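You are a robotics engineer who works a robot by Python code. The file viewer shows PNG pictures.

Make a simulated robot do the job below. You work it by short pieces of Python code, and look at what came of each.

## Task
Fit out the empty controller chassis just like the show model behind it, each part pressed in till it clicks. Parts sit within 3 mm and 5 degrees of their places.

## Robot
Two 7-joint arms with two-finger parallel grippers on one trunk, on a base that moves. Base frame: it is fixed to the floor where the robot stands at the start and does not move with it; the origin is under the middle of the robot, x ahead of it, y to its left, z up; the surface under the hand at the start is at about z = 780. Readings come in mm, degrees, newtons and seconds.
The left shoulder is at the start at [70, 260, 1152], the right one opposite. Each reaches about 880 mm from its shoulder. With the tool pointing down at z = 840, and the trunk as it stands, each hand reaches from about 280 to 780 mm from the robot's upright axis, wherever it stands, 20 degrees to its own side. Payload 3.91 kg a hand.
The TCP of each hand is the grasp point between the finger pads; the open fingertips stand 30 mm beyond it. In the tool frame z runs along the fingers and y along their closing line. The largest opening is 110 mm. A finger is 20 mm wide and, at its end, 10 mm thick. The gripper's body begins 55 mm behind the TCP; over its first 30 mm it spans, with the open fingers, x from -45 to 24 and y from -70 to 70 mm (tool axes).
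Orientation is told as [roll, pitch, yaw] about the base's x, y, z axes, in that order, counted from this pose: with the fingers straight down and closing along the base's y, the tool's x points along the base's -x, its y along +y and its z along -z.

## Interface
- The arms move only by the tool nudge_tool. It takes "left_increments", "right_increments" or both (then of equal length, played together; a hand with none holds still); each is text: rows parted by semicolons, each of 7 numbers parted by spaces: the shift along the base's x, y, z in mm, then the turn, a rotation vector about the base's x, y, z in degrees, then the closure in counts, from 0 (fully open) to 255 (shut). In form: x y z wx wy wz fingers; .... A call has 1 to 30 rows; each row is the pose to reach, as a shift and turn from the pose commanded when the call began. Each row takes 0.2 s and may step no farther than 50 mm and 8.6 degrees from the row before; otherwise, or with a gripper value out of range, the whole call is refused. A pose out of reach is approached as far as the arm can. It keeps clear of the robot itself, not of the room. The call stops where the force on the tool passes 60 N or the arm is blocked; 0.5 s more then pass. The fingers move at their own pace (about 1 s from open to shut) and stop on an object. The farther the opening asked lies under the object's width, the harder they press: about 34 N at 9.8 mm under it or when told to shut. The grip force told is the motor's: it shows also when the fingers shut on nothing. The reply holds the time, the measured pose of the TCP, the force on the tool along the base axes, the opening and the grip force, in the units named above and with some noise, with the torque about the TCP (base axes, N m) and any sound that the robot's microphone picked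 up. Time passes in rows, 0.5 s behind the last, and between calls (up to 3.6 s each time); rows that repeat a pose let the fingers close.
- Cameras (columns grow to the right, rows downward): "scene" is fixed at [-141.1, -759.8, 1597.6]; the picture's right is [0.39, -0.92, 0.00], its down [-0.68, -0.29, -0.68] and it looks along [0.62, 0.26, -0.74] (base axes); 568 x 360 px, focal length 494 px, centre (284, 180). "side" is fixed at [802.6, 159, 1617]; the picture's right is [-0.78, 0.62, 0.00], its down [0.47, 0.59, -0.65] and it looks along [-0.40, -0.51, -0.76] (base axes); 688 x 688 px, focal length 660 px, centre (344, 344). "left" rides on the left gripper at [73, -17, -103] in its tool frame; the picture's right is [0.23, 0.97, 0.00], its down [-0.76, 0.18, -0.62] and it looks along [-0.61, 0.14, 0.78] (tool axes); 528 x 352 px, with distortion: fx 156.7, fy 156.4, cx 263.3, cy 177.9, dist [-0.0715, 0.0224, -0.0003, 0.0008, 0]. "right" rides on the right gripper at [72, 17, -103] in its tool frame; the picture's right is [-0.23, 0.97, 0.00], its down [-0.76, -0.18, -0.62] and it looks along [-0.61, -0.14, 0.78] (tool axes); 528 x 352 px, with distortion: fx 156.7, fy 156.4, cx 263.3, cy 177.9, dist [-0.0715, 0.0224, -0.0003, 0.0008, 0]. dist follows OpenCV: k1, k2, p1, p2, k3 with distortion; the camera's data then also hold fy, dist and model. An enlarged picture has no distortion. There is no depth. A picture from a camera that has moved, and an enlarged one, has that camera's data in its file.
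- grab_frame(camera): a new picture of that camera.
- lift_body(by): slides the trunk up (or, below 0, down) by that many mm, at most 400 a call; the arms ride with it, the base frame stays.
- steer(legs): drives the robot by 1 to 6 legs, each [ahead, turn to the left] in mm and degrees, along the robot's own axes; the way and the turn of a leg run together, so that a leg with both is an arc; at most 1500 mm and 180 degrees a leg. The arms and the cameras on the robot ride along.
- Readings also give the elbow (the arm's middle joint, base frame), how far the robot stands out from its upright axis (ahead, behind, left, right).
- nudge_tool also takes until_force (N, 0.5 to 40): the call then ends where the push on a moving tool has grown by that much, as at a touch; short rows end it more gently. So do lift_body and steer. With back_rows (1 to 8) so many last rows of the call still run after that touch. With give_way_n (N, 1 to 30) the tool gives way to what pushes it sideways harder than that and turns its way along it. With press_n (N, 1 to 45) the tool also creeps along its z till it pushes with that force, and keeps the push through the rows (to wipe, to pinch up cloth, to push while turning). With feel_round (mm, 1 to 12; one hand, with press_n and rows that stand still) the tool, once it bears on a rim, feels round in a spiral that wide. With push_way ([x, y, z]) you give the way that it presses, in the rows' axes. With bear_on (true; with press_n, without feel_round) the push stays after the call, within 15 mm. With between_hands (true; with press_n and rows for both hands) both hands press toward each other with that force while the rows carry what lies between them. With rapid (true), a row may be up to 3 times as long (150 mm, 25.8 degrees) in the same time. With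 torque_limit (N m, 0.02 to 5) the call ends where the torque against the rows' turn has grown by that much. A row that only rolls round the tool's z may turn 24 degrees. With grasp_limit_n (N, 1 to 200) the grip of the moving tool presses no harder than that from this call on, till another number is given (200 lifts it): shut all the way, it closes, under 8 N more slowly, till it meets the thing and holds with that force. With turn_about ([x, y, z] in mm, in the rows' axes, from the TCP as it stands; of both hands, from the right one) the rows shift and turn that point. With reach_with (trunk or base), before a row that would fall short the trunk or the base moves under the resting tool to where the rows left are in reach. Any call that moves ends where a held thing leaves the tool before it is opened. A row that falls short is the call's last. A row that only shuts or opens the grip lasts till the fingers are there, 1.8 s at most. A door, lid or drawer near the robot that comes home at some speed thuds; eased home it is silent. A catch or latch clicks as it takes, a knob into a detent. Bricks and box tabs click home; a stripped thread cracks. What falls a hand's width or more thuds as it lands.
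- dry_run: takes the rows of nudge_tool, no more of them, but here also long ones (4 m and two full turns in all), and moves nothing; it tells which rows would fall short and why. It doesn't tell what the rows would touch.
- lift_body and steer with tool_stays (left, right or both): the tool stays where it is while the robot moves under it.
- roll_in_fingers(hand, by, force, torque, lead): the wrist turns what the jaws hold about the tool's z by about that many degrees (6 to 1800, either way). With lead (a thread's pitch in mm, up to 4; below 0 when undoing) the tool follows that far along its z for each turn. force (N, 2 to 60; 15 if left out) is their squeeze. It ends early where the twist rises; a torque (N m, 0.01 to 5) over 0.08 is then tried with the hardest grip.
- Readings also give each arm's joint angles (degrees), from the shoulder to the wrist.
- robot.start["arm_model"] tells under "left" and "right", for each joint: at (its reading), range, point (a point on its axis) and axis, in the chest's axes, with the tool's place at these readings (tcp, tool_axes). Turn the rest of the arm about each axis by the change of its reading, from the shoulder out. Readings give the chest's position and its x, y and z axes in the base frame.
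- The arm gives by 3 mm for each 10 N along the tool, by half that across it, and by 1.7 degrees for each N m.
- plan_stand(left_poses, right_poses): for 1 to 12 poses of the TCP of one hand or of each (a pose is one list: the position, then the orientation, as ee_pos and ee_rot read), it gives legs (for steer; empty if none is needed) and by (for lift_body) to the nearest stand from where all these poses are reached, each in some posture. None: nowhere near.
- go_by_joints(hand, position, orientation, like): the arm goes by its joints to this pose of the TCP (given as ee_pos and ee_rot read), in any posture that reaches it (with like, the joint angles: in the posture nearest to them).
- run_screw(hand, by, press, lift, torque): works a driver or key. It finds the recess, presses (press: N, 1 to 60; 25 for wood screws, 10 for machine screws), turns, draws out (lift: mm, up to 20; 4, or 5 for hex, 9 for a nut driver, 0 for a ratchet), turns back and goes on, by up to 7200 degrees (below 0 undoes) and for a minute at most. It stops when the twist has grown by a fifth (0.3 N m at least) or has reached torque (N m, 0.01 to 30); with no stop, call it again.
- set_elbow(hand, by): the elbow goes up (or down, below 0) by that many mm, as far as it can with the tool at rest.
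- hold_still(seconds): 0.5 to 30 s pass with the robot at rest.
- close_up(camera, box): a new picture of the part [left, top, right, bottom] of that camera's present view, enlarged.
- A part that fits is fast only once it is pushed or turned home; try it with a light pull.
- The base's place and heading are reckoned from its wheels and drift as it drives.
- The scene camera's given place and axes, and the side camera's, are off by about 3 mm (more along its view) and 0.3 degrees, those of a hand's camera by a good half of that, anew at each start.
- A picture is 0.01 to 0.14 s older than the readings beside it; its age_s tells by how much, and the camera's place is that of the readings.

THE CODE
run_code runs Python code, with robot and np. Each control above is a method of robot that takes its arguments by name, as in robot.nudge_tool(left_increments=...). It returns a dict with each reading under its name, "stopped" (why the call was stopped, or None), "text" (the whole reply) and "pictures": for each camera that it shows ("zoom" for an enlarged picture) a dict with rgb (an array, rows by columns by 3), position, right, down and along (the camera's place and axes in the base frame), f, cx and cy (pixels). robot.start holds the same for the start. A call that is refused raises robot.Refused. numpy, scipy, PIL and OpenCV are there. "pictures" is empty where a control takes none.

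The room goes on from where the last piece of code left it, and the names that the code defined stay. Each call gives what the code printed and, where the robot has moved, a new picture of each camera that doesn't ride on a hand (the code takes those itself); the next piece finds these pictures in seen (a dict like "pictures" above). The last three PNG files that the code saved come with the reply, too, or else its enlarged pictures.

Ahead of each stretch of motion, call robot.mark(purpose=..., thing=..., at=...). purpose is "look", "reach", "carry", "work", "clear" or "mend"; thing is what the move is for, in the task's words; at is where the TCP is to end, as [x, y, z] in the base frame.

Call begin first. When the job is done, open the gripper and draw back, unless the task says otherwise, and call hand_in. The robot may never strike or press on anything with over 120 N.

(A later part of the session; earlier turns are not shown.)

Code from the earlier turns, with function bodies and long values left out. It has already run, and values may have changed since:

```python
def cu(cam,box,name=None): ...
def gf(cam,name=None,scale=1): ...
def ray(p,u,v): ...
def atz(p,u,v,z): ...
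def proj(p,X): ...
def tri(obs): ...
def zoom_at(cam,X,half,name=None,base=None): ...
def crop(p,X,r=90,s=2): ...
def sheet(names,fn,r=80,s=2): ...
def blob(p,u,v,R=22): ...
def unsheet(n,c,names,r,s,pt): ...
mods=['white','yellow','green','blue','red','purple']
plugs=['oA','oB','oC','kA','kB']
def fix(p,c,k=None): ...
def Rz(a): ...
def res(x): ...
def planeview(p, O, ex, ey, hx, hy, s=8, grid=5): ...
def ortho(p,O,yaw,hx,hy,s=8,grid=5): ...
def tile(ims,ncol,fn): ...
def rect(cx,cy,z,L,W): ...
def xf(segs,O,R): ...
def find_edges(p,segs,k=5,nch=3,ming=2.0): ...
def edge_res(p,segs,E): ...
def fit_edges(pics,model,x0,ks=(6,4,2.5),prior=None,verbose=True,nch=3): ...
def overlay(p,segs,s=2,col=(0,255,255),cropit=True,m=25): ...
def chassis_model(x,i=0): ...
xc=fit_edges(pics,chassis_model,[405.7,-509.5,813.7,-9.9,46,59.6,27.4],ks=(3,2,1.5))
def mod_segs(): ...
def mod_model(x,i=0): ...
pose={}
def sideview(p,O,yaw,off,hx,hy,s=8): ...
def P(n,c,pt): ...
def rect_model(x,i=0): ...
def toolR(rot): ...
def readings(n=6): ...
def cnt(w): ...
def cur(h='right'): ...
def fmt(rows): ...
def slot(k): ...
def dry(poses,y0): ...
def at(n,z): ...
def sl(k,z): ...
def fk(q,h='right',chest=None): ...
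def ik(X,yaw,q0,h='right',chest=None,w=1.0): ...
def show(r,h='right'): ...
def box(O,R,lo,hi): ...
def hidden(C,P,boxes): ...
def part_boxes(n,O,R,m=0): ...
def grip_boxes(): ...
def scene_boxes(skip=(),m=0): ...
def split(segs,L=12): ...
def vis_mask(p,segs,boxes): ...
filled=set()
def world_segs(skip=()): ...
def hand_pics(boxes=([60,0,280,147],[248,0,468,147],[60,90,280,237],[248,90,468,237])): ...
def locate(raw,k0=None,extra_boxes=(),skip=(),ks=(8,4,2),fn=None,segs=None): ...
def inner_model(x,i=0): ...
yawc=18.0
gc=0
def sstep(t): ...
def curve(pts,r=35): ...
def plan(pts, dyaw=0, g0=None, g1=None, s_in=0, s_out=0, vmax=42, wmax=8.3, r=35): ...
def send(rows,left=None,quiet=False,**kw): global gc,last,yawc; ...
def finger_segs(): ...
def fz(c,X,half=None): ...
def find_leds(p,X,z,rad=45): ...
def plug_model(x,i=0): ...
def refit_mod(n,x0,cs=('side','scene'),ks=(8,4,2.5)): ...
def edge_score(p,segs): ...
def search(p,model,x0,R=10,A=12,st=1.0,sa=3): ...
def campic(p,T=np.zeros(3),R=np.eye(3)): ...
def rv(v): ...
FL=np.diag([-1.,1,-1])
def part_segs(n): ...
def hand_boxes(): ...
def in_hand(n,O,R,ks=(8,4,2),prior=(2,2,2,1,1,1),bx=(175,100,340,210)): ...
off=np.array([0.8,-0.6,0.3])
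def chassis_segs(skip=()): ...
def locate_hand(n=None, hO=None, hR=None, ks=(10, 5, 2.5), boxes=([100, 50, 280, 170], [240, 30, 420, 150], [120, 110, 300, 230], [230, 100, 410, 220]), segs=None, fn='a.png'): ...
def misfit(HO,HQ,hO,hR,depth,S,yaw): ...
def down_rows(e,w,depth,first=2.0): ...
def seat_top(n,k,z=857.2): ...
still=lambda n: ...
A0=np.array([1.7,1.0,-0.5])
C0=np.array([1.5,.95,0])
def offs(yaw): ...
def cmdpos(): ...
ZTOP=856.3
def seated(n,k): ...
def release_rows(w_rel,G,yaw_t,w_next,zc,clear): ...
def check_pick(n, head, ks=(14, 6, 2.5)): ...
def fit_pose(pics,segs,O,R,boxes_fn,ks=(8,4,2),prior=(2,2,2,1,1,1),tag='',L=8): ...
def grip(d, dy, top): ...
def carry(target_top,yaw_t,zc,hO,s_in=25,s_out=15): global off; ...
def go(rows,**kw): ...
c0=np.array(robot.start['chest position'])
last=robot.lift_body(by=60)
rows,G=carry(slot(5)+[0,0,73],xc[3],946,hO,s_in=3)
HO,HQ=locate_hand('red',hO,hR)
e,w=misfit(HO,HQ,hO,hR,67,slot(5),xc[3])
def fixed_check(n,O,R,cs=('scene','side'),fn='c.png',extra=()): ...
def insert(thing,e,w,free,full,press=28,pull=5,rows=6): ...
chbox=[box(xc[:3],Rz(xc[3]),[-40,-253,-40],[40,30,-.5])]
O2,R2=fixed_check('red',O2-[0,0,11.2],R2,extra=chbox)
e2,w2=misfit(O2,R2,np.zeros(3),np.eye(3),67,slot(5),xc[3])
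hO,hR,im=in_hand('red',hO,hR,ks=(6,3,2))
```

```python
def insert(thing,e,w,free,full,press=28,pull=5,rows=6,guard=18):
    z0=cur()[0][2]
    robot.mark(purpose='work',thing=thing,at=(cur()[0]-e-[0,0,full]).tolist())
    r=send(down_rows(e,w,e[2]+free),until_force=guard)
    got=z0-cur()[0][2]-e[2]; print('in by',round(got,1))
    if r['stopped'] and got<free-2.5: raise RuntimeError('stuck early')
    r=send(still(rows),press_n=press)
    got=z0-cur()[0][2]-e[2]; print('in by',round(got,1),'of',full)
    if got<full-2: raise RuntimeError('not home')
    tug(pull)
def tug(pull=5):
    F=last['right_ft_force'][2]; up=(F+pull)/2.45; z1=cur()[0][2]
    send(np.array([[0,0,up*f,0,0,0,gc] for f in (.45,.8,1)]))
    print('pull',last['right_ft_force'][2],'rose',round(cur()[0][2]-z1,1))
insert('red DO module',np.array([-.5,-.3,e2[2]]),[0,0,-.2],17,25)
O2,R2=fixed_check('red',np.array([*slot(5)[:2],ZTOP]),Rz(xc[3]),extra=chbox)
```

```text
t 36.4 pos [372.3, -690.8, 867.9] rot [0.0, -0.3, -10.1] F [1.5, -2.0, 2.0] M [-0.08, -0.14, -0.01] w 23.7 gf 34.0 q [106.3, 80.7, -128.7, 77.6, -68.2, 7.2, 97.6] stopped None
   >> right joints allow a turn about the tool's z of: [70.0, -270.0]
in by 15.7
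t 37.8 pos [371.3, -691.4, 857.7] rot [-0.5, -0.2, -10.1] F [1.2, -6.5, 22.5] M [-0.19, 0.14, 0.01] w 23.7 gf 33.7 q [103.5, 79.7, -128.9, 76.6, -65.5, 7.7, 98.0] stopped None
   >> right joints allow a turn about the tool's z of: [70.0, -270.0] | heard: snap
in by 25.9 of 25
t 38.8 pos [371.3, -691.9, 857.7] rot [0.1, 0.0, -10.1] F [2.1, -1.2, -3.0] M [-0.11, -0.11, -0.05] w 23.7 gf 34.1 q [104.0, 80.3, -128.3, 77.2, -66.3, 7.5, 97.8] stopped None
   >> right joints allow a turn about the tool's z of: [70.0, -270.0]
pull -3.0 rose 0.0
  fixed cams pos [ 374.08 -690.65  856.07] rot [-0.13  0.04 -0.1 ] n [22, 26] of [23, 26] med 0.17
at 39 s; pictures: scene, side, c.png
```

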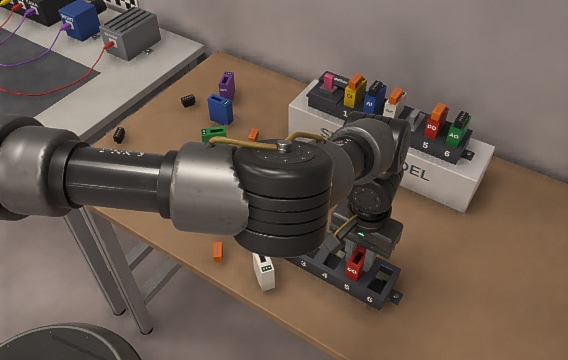

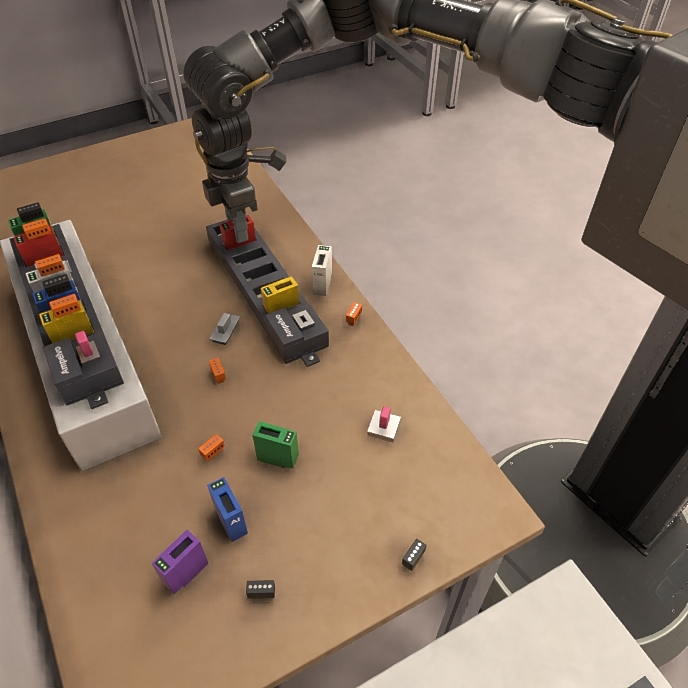

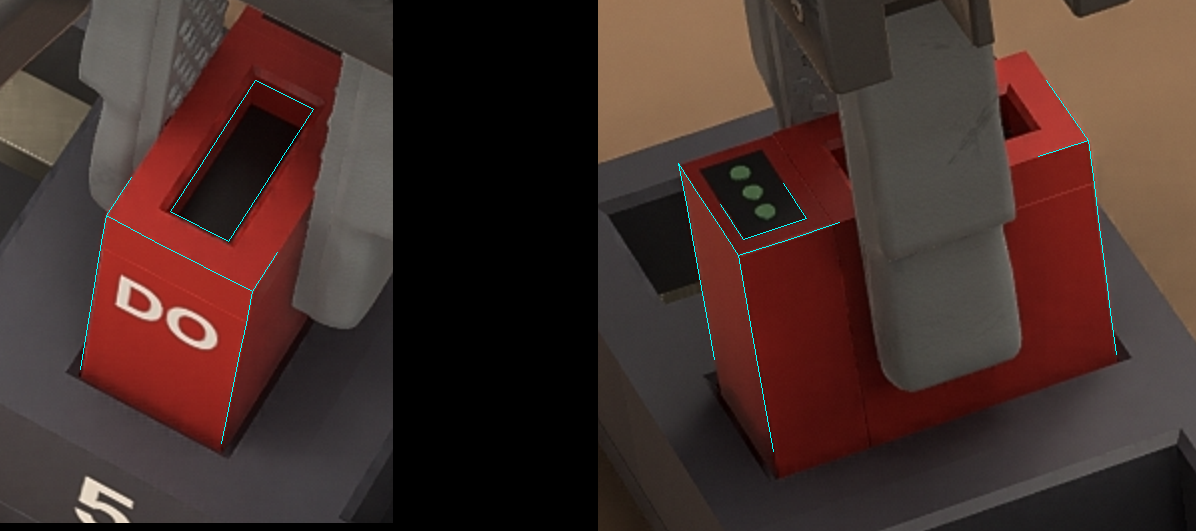

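```python
def part_segs(n):
    A=lambda *v: np.array(v,float)
    def prism(L,W,z0,z1):
        s=rect(0,0,z0,L,W)+rect(0,0,z1,L,W)
        for x in (-L/2,L/2):
            for y in (-W/2,W/2): s.append((A(x,y,z0),A(x,y,z1)))
        return s
    if n in mods:
        s=rect(0,0,0,56,24)+rect(21,0,.2,10,18)+rect(-7.4,0,-1.5,27.6,9.6)
        for x,h in ((28,-61),(-28,-67)): s+=[(A(x,12,0),A(x,12,h)),(A(x,-12,0),A(x,-12,h)),(A(x,-12,h),A(x,12,h))]
        return s
    if n=='cover': return rect(0,0,-19.63,61.78,29.7)+rect(0,0,-.4,29.2,11.2)
    if n in plugs: return prism(33.5,15.5,-.25,-17.75)
    return prism(19.1,11.1,-.45,-30.5)
def part_boxes(n,O,R,m=0):
    if n in mods: return [box(O,R,[-28-m,-12-m,-67-m],[28+m,12+m,m])]
    if n in plugs: return [box(O,R,[-17-m,-8-m,-18-m],[17+m,8+m,m]),box(O,R,[-13.5-m,-4.5-m,-25.5-m],[13.5+m,4.5+m,-5])]
    if n=='cover': return [box(O,R,[-15-m,-6-m,-20],[15+m,6+m,m]),box(O,R,[-31-m,-15-m,-22],[31+m,15+m,-20+max(m,0)]),box(O,R,[-28-m,-12-m,-30-m],[28+m,12+m,-22])]
    return [box(O,R,[-10-m,-6-m,-31-m],[10+m,6+m,m]),box(O,R,[-6-m,-2.5-m,-42-m],[6+m,2.5+m,-5])]
def in_hand(n,O,R,ks=(8,4,2),prior=(2,2,2,1,1,1),bx=(175,100,340,210)):
    p=campic(cu('right',list(bx)),R=FL)
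    O,R,V=fit_pose([p],part_segs(n),np.array(O,float),R,lambda O,R: hand_boxes()+(part_boxes(n,O-[0,0,2 if n in mods else 0],R,-1 if n in mods else -.5)),ks,prior,'in hand')
    return O,R,overlay(p,V[0],s=2,cropit=False)
seated('red',5)
G=np.array(at('cover',850))-A0
rows=release_rows(33,G,pose['cover'][3],34,912,34)
robot.mark(purpose='reach',thing='grey blank cover',at=[*G[:2].tolist(),825])
go(rows)
d,dy=check_pick('cover',0)
```

```text
t 42.2 pos [500.9, -541.6, 849.5] rot [-0.1, 0.2, 35.0] F [0.7, -0.3, -0.6] M [-0.04, 0.0, 0.03] w 33.6 gf 0.2 q [95.0, 59.0, -121.3, 80.0, -64.0, 7.1, 77.0] stopped None
   >> right joints allow a turn about the tool's z of: [100.0, -250.0]
  in hand pos [ -0.91   0.45 -39.85] rot [-0.15 -0.06 -0.14] n [34] of [34] med 0.17
  part from fingers [ -1.76  -1.93 -39.84] yaw -0.31
at 42 s; pictures: scene, side, a.png
```

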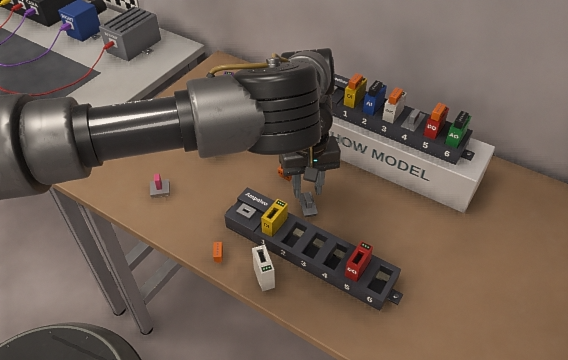

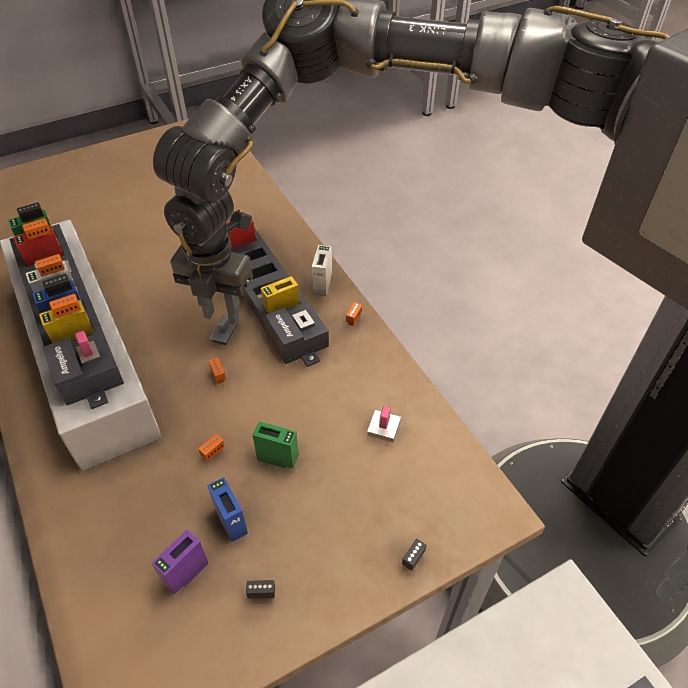

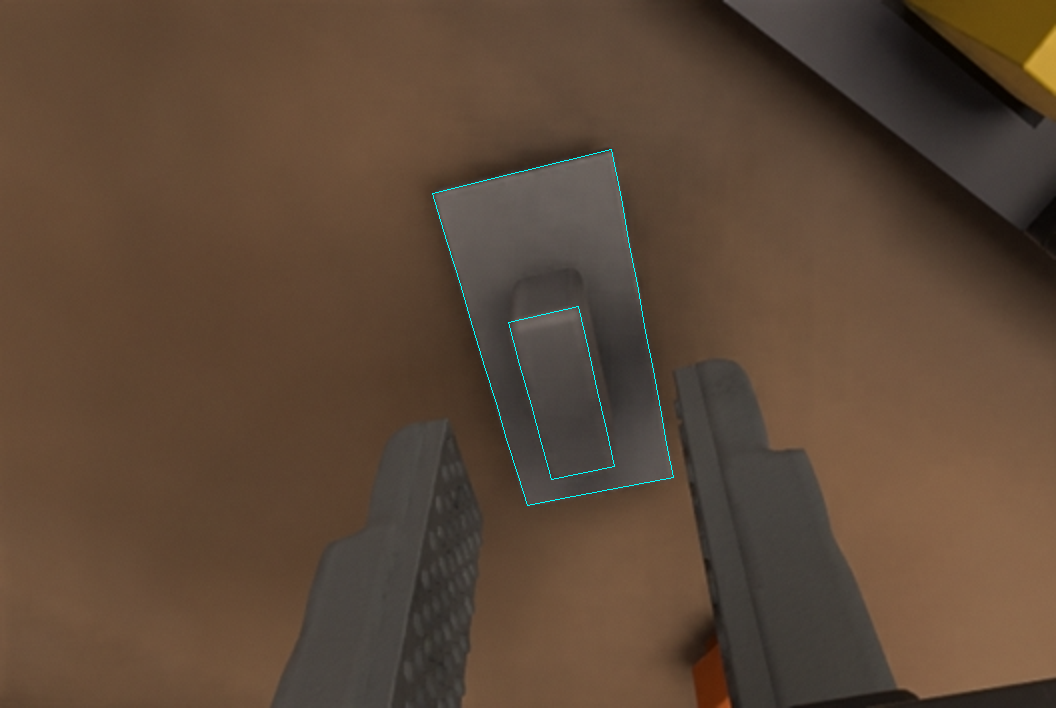

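```python
grip(d,dy,-14)
assert 10<last['right_width']<13
hO,hR,im=in_hand('cover',C0+[0,0,-14],np.eye(3),prior=(2,2,2,.3,.3,.5))
rows,G=carry(slot(4)+[0,0,29.6+6],xc[3],882,hO,s_in=15,s_out=45)
robot.mark(purpose='carry',thing='grey blank cover',at=G.tolist())
go(rows)
hO,hR,im=in_hand('cover',hO,hR,ks=(6,3,2),prior=(2,2,2,.3,.3,.5)); im.save('b.png')
HO,HQ=locate_hand('cover',hO,hR)
e,w=misfit(HO,HQ,hO,hR,29.6,slot(4),xc[3])
O2,R2=fixed_check('cover',HO+HQ@hO,HQ@hR)
e2,w2=misfit(O2,R2,np.zeros(3),np.eye(3),29.6,slot(4),xc[3])
```

```text
t 43.7 pos [496.7, -544.9, 824.2] rot [0.1, -0.2, 34.5] F [0.4, -0.4, 0.2] M [-0.01, -0.05, 0.0] w 10.8 gf 33.8 q [91.3, 58.9, -120.9, 78.5, -60.6, 6.5, 76.6] stopped None
   >> right joints allow a turn about the tool's z of: [100.0, -250.0]
  in hand pos [  3.64   0.79 -14.68] rot [ 0.04 -0.06 -0.14] n [12] of [12] med 0.1
t 46.0 pos [377.9, -648.3, 867.0] rot [-0.1, -0.1, -10.0] F [0.2, -0.4, 0.2] M [0.0, 0.01, -0.01] w 10.8 gf 34.5 q [99.1, 81.1, -118.2, 86.1, -70.8, 2.6, 105.1] stopped None
   >> right joints allow a turn about the tool's z of: [60.0, -280.0]
  in hand pos [  2.37   1.12 -13.15] rot [-0.09  0.12  0.12] n [13] of [13] med 0.1
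  hand: seen-reported [ 0.11 -0.18  0.82] rot [0.13 0.05 0.11] +- [0.06 0.06 0.04 0.04 0.07 0.02] n [20, 33, 36, 35] med 0.09
  foot minus hole [-1.52 -2.25 10.8 ] turn [-0.03  0.04  0.07]
  fixed cams pos [ 381.56 -648.23  853.16] rot [ 0.27 -0.02 -0.35] n [8, 14] of [8, 14] med 0.21
  foot minus hole [-0.5  -2.56  9.3 ] turn [ 0.24  0.02 -0.29]
at 46 s; pictures: scene, side, b.png, a.png, c.png
```

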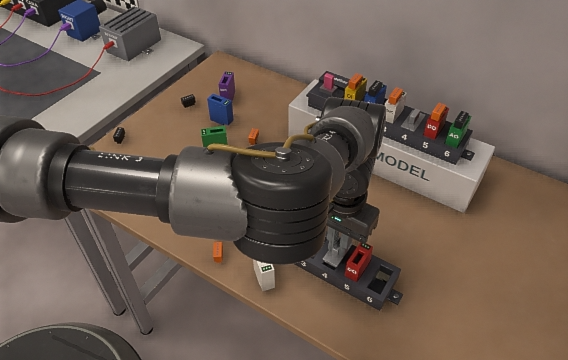

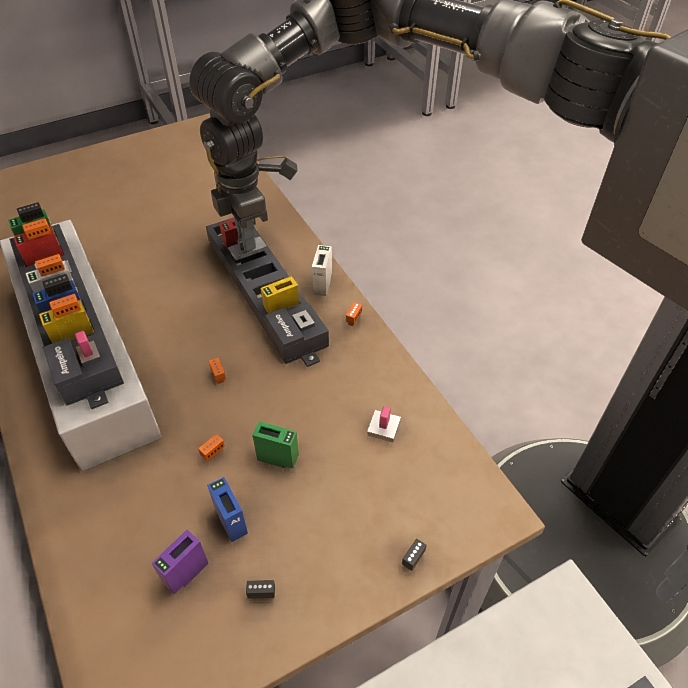

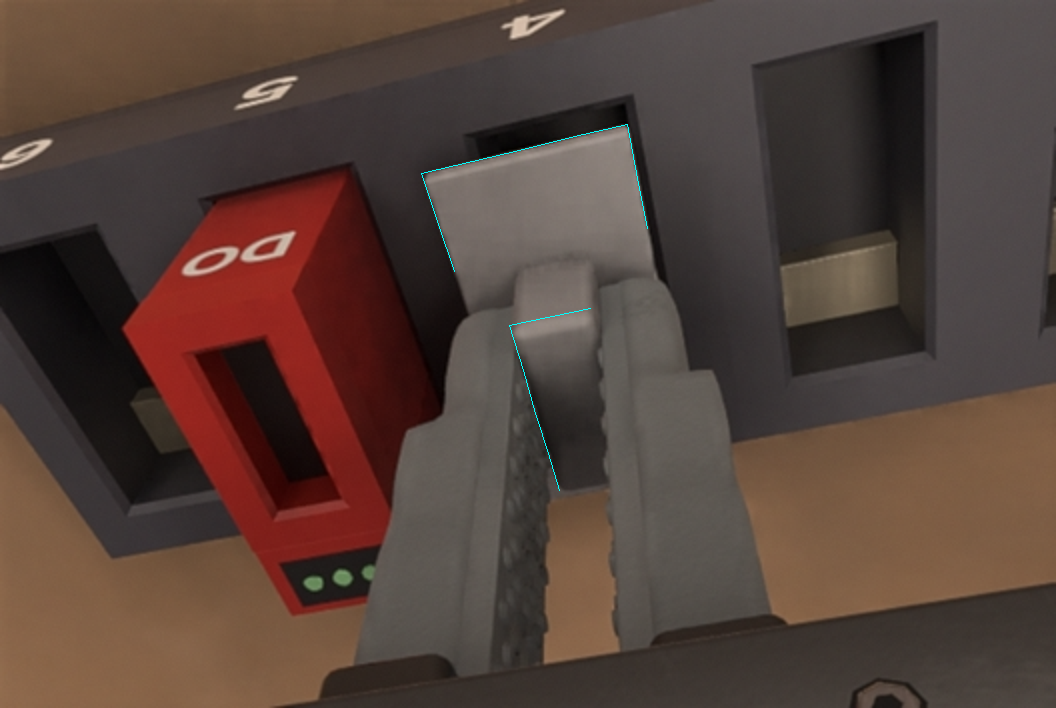

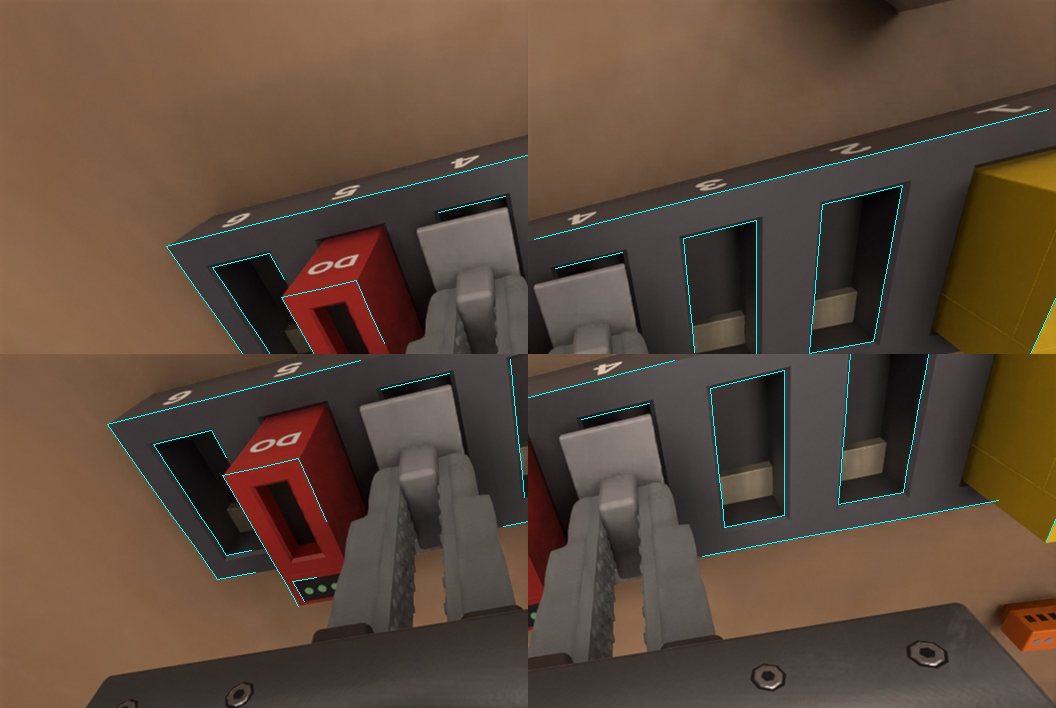

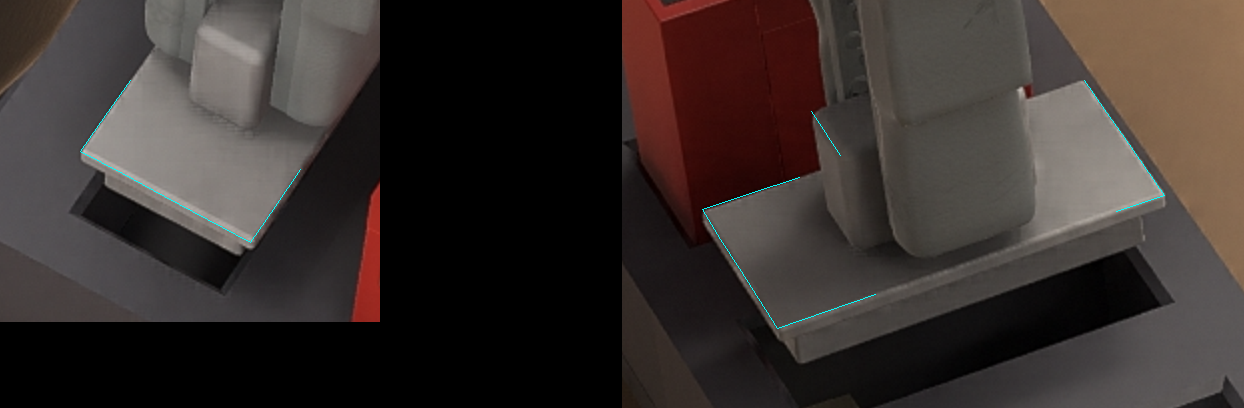

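```python
CMD=np.array([377.9,-648.0,865.5])
_send=send
def send(rows,left=None,**kw):
    global CMD
    r=_send(rows,left,**kw)
    CMD=CMD+np.array(rows[-1][:3])
    if r['stopped'] or 'press_n' in kw: CMD[2]=cur()[0][2]-last['right_ft_force'][2]*.42
    print('   read-cmd',cur()[0]-CMD,'chest',last['chest position'])
    return r
insert('grey blank cover',np.array([-.6,-2.3,8.6]),[0,0,0],3,8,press=24,pull=5)
O2,R2=fixed_check('cover',np.array([*slot(4)[:2],835.9]),Rz(xc[3]),extra=chbox)
```

```text
t 47.4 pos [378.4, -645.4, 854.7] rot [-0.1, -0.1, -10.0] F [0.3, -2.3, 0.6] M [-0.11, -0.04, -0.02] w 10.8 gf 33.6 q [97.0, 80.6, -118.5, 86.3, -68.4, 2.3, 105.9] stopped None
   >> right joints allow a turn about the tool's z of: [60.0, -280.0]
   read-cmd [-0.1  0.3  0.8] chest [0.6, -1.3, 1209.9]
in by 3.7
t 48.9 pos [380.3, -645.5, 851.0] rot [-0.4, -0.3, -10.0] F [-0.9, -8.0, 25.9] M [-0.02, 0.13, 0.01] w 10.8 gf 34.0 q [95.7, 80.1, -118.6, 85.4, -67.1, 2.5, 105.7] stopped None
   >> right joints allow a turn about the tool's z of: [60.0, -280.0] | heard: snap
   read-cmd [ 1.8   0.2  10.88] chest [-1.3, 1.6, 1210.3]
in by 7.4 of 8
t 49.8 pos [380.3, -645.7, 851.0] rot [-0.1, -0.2, -10.0] F [0.9, -0.8, -4.1] M [-0.11, -0.15, -0.03] w 10.8 gf 34.2 q [96.0, 80.6, -118.1, 86.2, -67.7, 2.2, 105.8] stopped None
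   >> right joints allow a turn about the tool's z of: [60.0, -280.0]
   read-cmd [ 1.8   0.   -1.73] chest [1.3, -2.2, 1210.2]
pull -4.1 rose 0.0
  fixed cams pos [ 381.98 -645.32  836.66] rot [-0.28  0.08  0.1 ] n [9, 14] of [9, 14] med 0.15
at 50 s; pictures: scene, side, c.png
```

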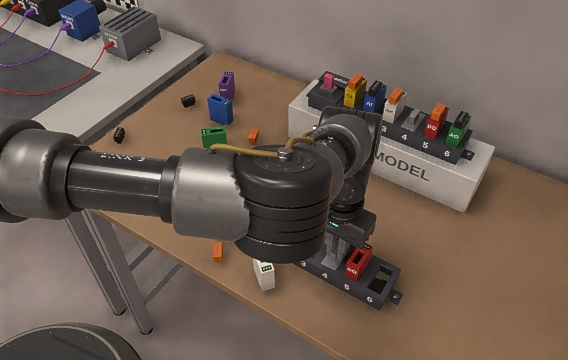

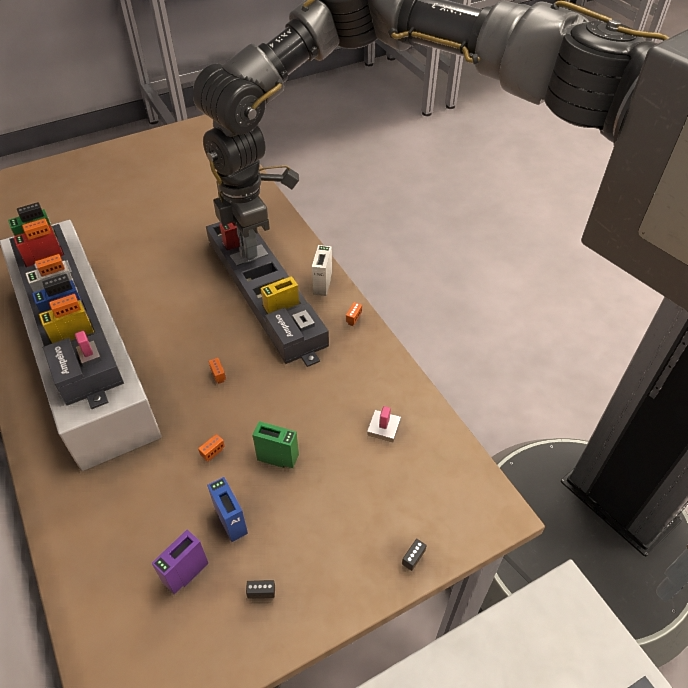

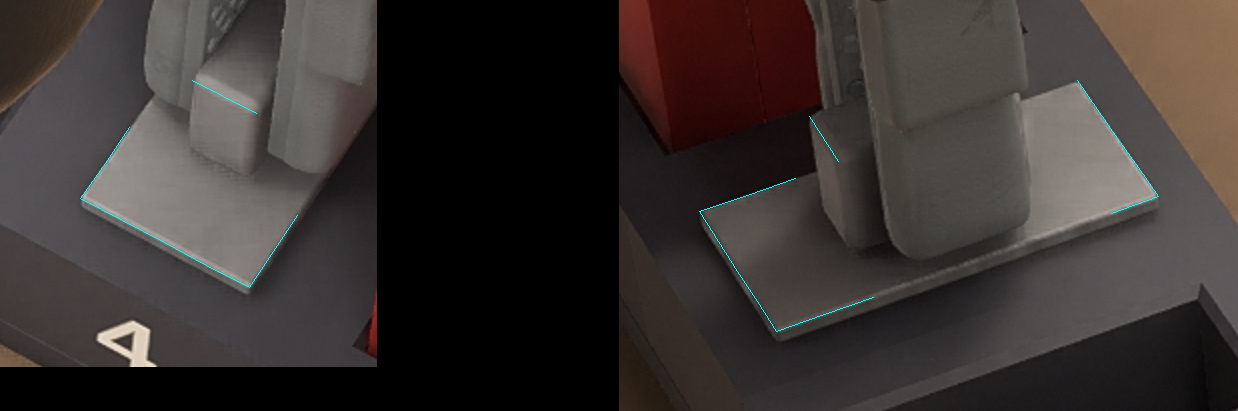

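```python
pose['cover']=np.array([*slot(4)[:2],836.6,xc[3]]); filled.add(4)
def cmdpos(): return CMD.copy()
G=np.array(at('white',886))-A0
rows=release_rows(24,G,pose['white'][3]-180,44,897,22)
P=CMD
test=np.vstack([rows,[*(G-P-[0,0,34]),0,0,rows[-1,5],gc],[*(G-P+[0,0,20]),0,0,rows[-1,5],gc],[*((G+slot(3))/2-P)[:2],906-P[2],0,0,rows[-1,5]+64,gc],[*(slot(3)-P)[:2],906-P[2],0,0,179.9,gc],[*(slot(3)-P)[:2],850-P[2],0,0,179.9,gc]])
t=robot.dry_run(right_increments=fmt(test))['text']; print(t)
if 'every row' in t:
    robot.mark(purpose='reach',thing='white ENC module',at=[*G[:2].tolist(),852])
    go(rows)
    d,dy=check_pick('white',0)
```

```text
every row is in reach
t 52.4 pos [299.7, -532.6, 886.2] rot [-0.4, -0.1, 42.0] F [-0.5, 0.2, 0.0] M [0.01, -0.01, 0.0] w 42.7 gf 0.1 q [98.5, 90.4, -112.1, 122.9, -78.3, -7.7, 79.7] stopped None
   >> right joints allow a turn about the tool's z of: [90.0, -250.0]
   read-cmd [-1.34  0.86 -0.3 ] chest [-0.0, -0.2, 1210.0]
  in hand pos [  2.39   0.46 -37.83] rot [-0.04  0.02 -0.01] n [50] of [62] med 0.11
  part from fingers [  1.21   0.07 -37.82] yaw -0.09
at 52 s; pictures: scene, side, a.png
```

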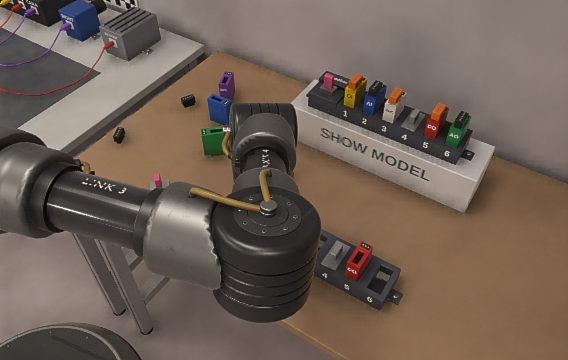

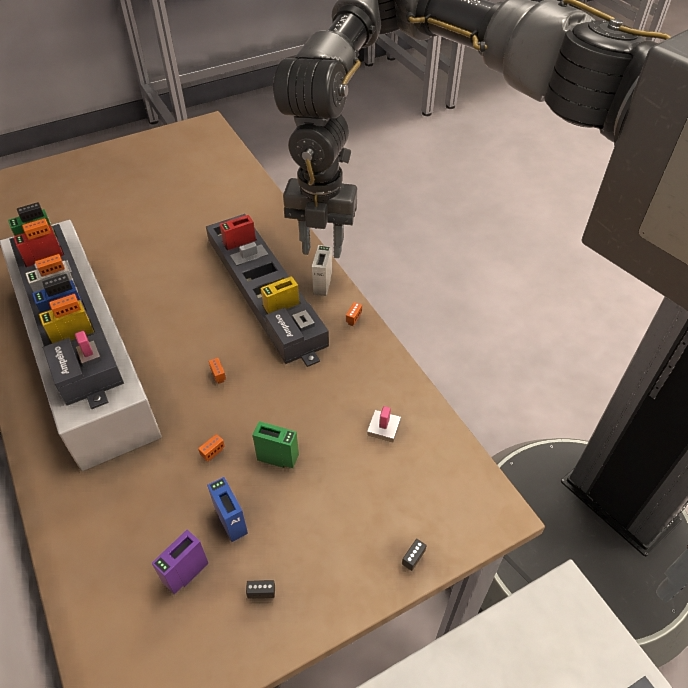

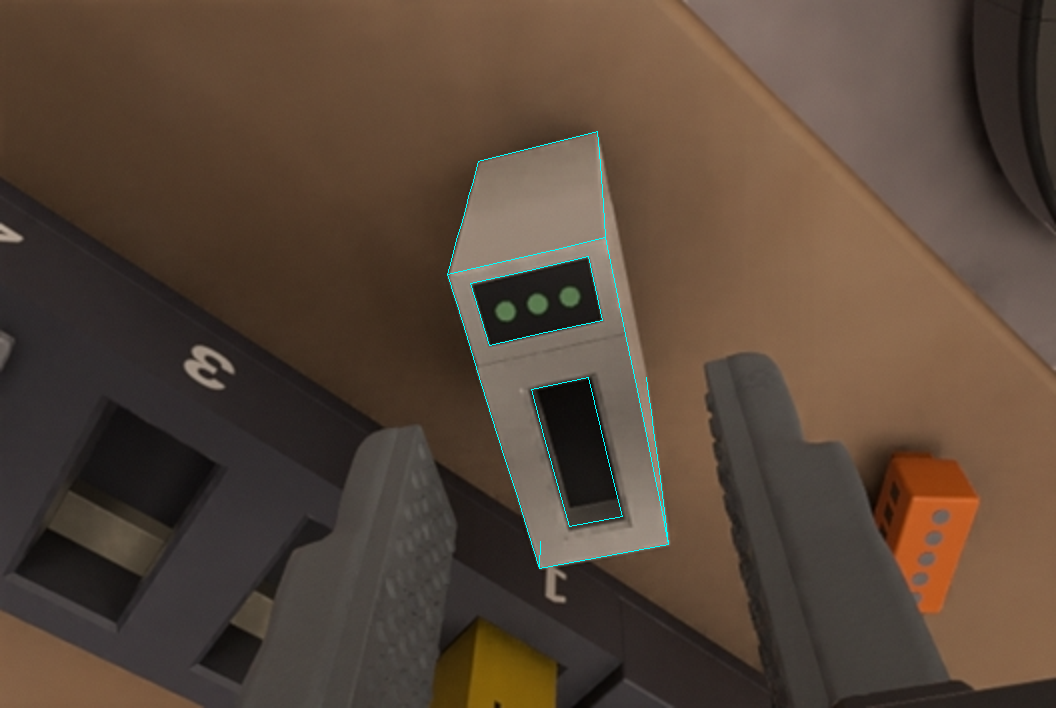

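```python
def carry(target_top,yaw_t,zc,hO,s_in=25,s_out=15,via=None):
    global off
    off=offs(yaw_t)
    T=CMD.copy(); G=np.array(target_top)-Rz(yaw_t)@hO-off
    pts=[[0,0,zc-T[2]]]+([np.array(v)-T for v in via] if via else [])+[[*(G-T)[:2],(via[-1][2] if via else zc)-T[2]],G-T]
    rows=plan(pts,yaw_t-yawc,s_in=s_in,s_out=s_out,r=30)
    return rows,G
def measure_mod(n,k):
    global hO,hR
    hO,hR,im=in_hand(n,hO,hR,ks=(5,3,2)); im.save('b.png')
    HO,HQ=locate_hand(n,hO,hR)
    e,w=misfit(HO,HQ,hO,hR,67,slot(k),xc[3])
    O2,R2=fixed_check(n,HO+HQ@hO,HQ@hR)
    e2,w2=misfit(O2,R2,np.zeros(3),np.eye(3),67,slot(k),xc[3])
    return e,w,e2,w2
grip(d*[.5,.5,1],dy,-4)
assert 22<last['right_width']<25
hO,hR,im=in_hand('white',C0+[0,0,-4],Rz(180))
rows,G=carry(slot(3)+[0,0,73],xc[3]+180,908,hO,s_in=12,s_out=8)
robot.mark(purpose='carry',thing='white ENC module',at=G.tolist())
go(rows)
e,w,e2,w2=measure_mod('white',3)
```

```text
t 54.1 pos [302.2, -532.7, 852.8] rot [-0.1, 0.0, 41.9] F [0.2, 0.4, 1.0] M [0.0, 0.03, -0.02] w 23.5 gf 34.3 q [93.5, 88.6, -115.1, 119.7, -70.9, -10.5, 77.4] stopped None
   >> right joints allow a turn about the tool's z of: [90.0, -250.0]
   read-cmd [0.56 0.72 0.12] chest [-0.2, -0.1, 1210.0]
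  in hand pos [ 1.28  1.51 -2.68] rot [ 0.   -0.23 -0.23] n [39] of [44] med 0.16
t 58.1 pos [388.3, -600.6, 891.5] rot [0.1, -0.2, 170.0] F [-0.6, 0.1, -0.8] M [0.01, 0.0, -0.01] w 23.5 gf 33.9 q [101.3, 80.0, -115.6, 95.8, -75.6, 0.4, -64.6] stopped None
   >> right joints allow a turn about the tool's z of: [230.0, -110.0]
   read-cmd [0.11 0.05 1.05] chest [0.1, 0.1, 1211.3]
  in hand pos [ 1.28  1.54 -2.6 ] rot [0.02 0.1  0.01] n [40] of [44] med 0.2
  hand: seen-reported [4.99 1.56 0.04] rot [0.04 0.04 0.08] +- [0.08 0.06 0.04 0.03 0.06 0.02] n [32, 41, 42, 31] med 0.21
  foot minus hole [ 1.28 -0.12  7.68] turn [-0.03  0.39 -0.16]
  fixed cams pos [ 390.97 -599.69  888.88] rot [-0.03 -0.12 -0.04] n [8, 39] of [27, 42] med 0.26
  foot minus hole [0.65 0.49 7.61] turn [-0.05  0.26 -0.2 ]
at 58 s; pictures: scene, side, b.png, a.png, c.png
```

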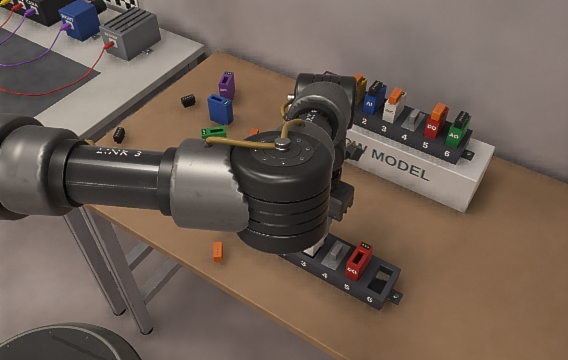

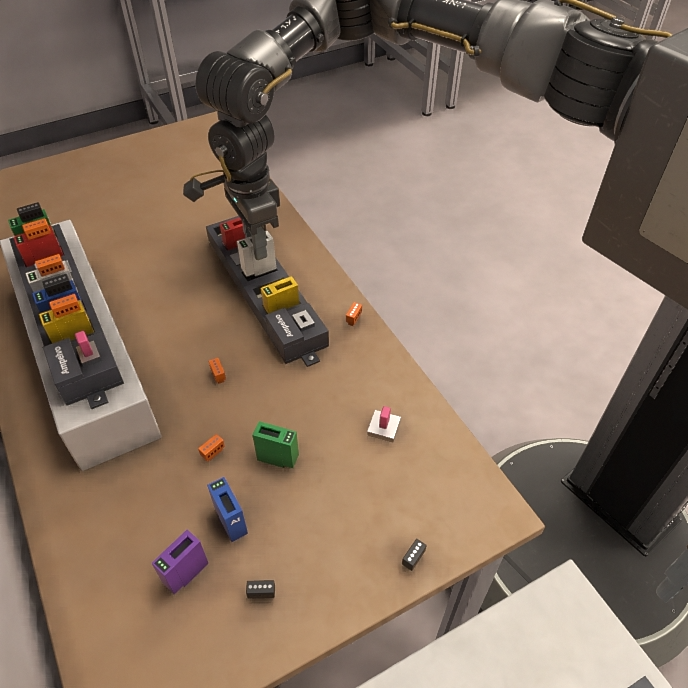

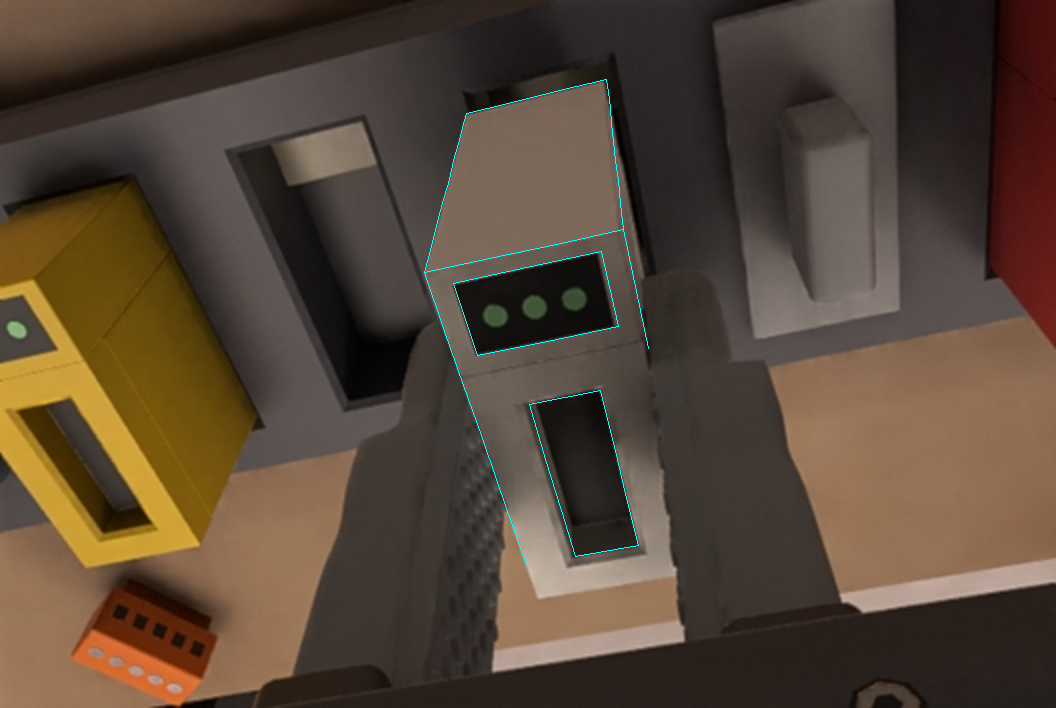

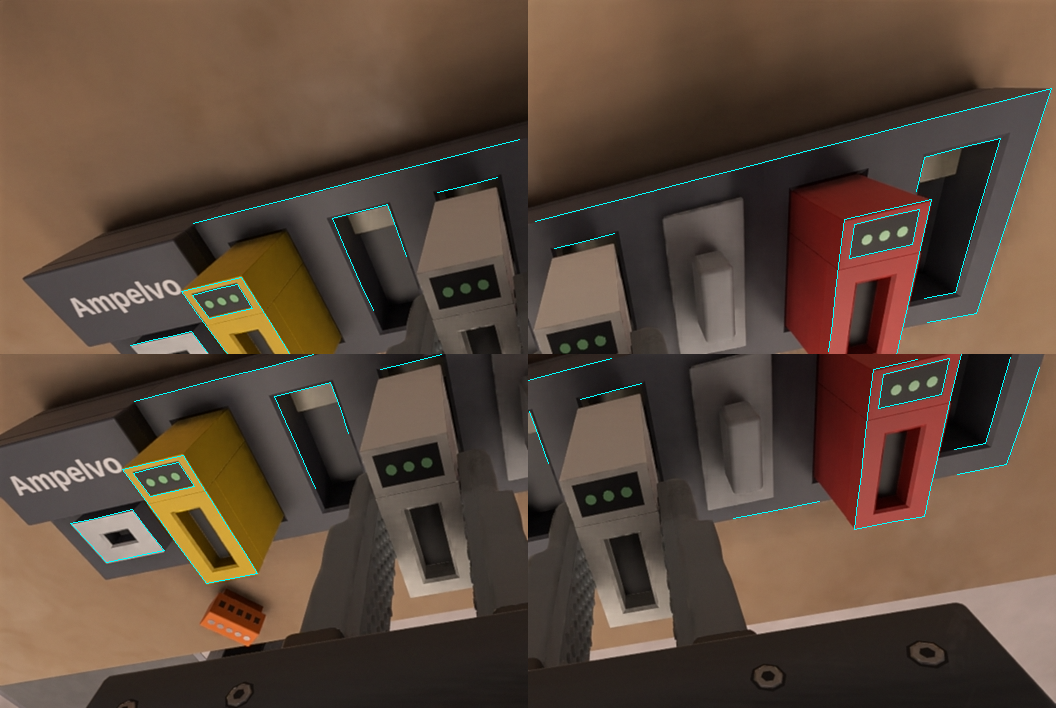

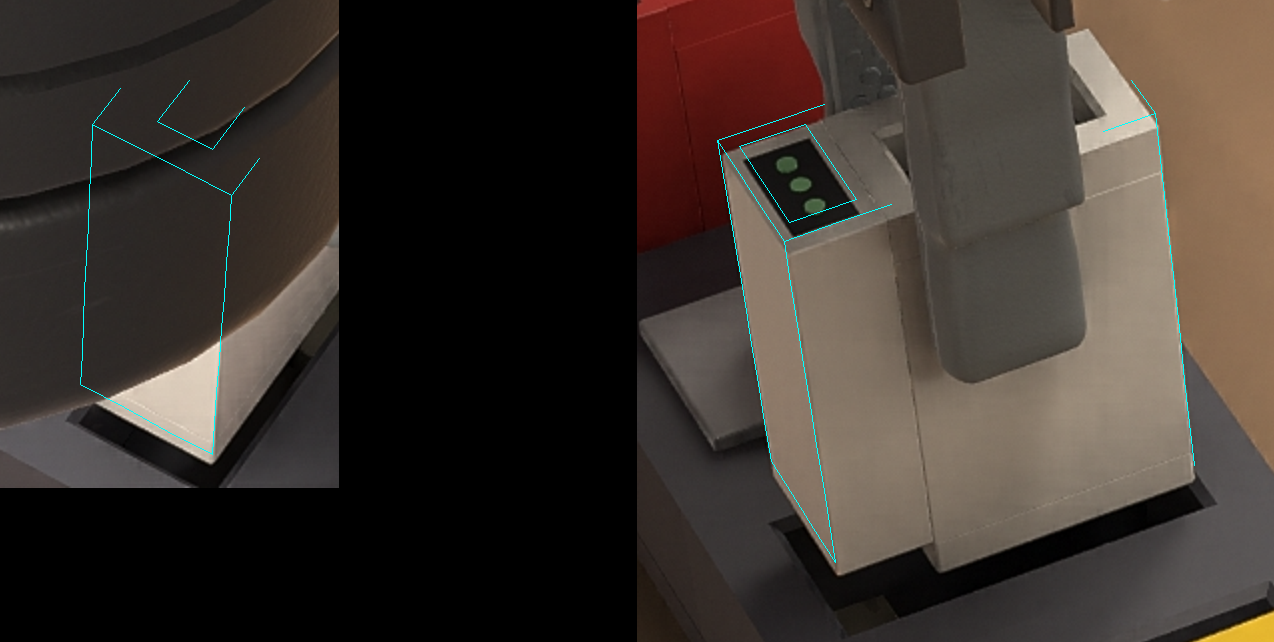

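```python
O2,R2=fixed_check('white',slot(3)+[1,0,67+5],Rz(xc[3]))
e2,w2=misfit(O2,R2,np.zeros(3),np.eye(3),67,slot(3),xc[3])
hO,hR,im=in_hand('white',np.array([2,1,-4.5]),Rz(180),ks=(5,3,2),prior=(2,.05,2,.3,.3,.3)); im.save('b.png')
HO,HQ=locate_hand('white',hO,hR,ks=(12,8,5,3,2))
e,w=misfit(HO,HQ,hO,hR,67,slot(3),xc[3])
```

```text
fixed cams pos [ 390.79 -599.76  886.19] rot [-0.07  0.09 -0.2 ] n [9, 43] of [27, 43] med 0.14
  foot minus hole [0.66 0.4  4.93] turn [-0.07  0.09 -0.2 ]
  in hand pos [ 2.47  1.01 -5.27] rot [0.1  0.21 0.48] n [39] of [43] med 0.28
  hand: seen-reported [5.02 1.57 0.04] rot [0.04 0.05 0.08] +- [0.07 0.06 0.04 0.03 0.06 0.02] n [34, 43, 42, 32] med 0.19
  foot minus hole [0.58 0.44 5.01] turn [-0.17  0.08  0.53]
at 58 s; pictures: c.png, b.png, a.png
```

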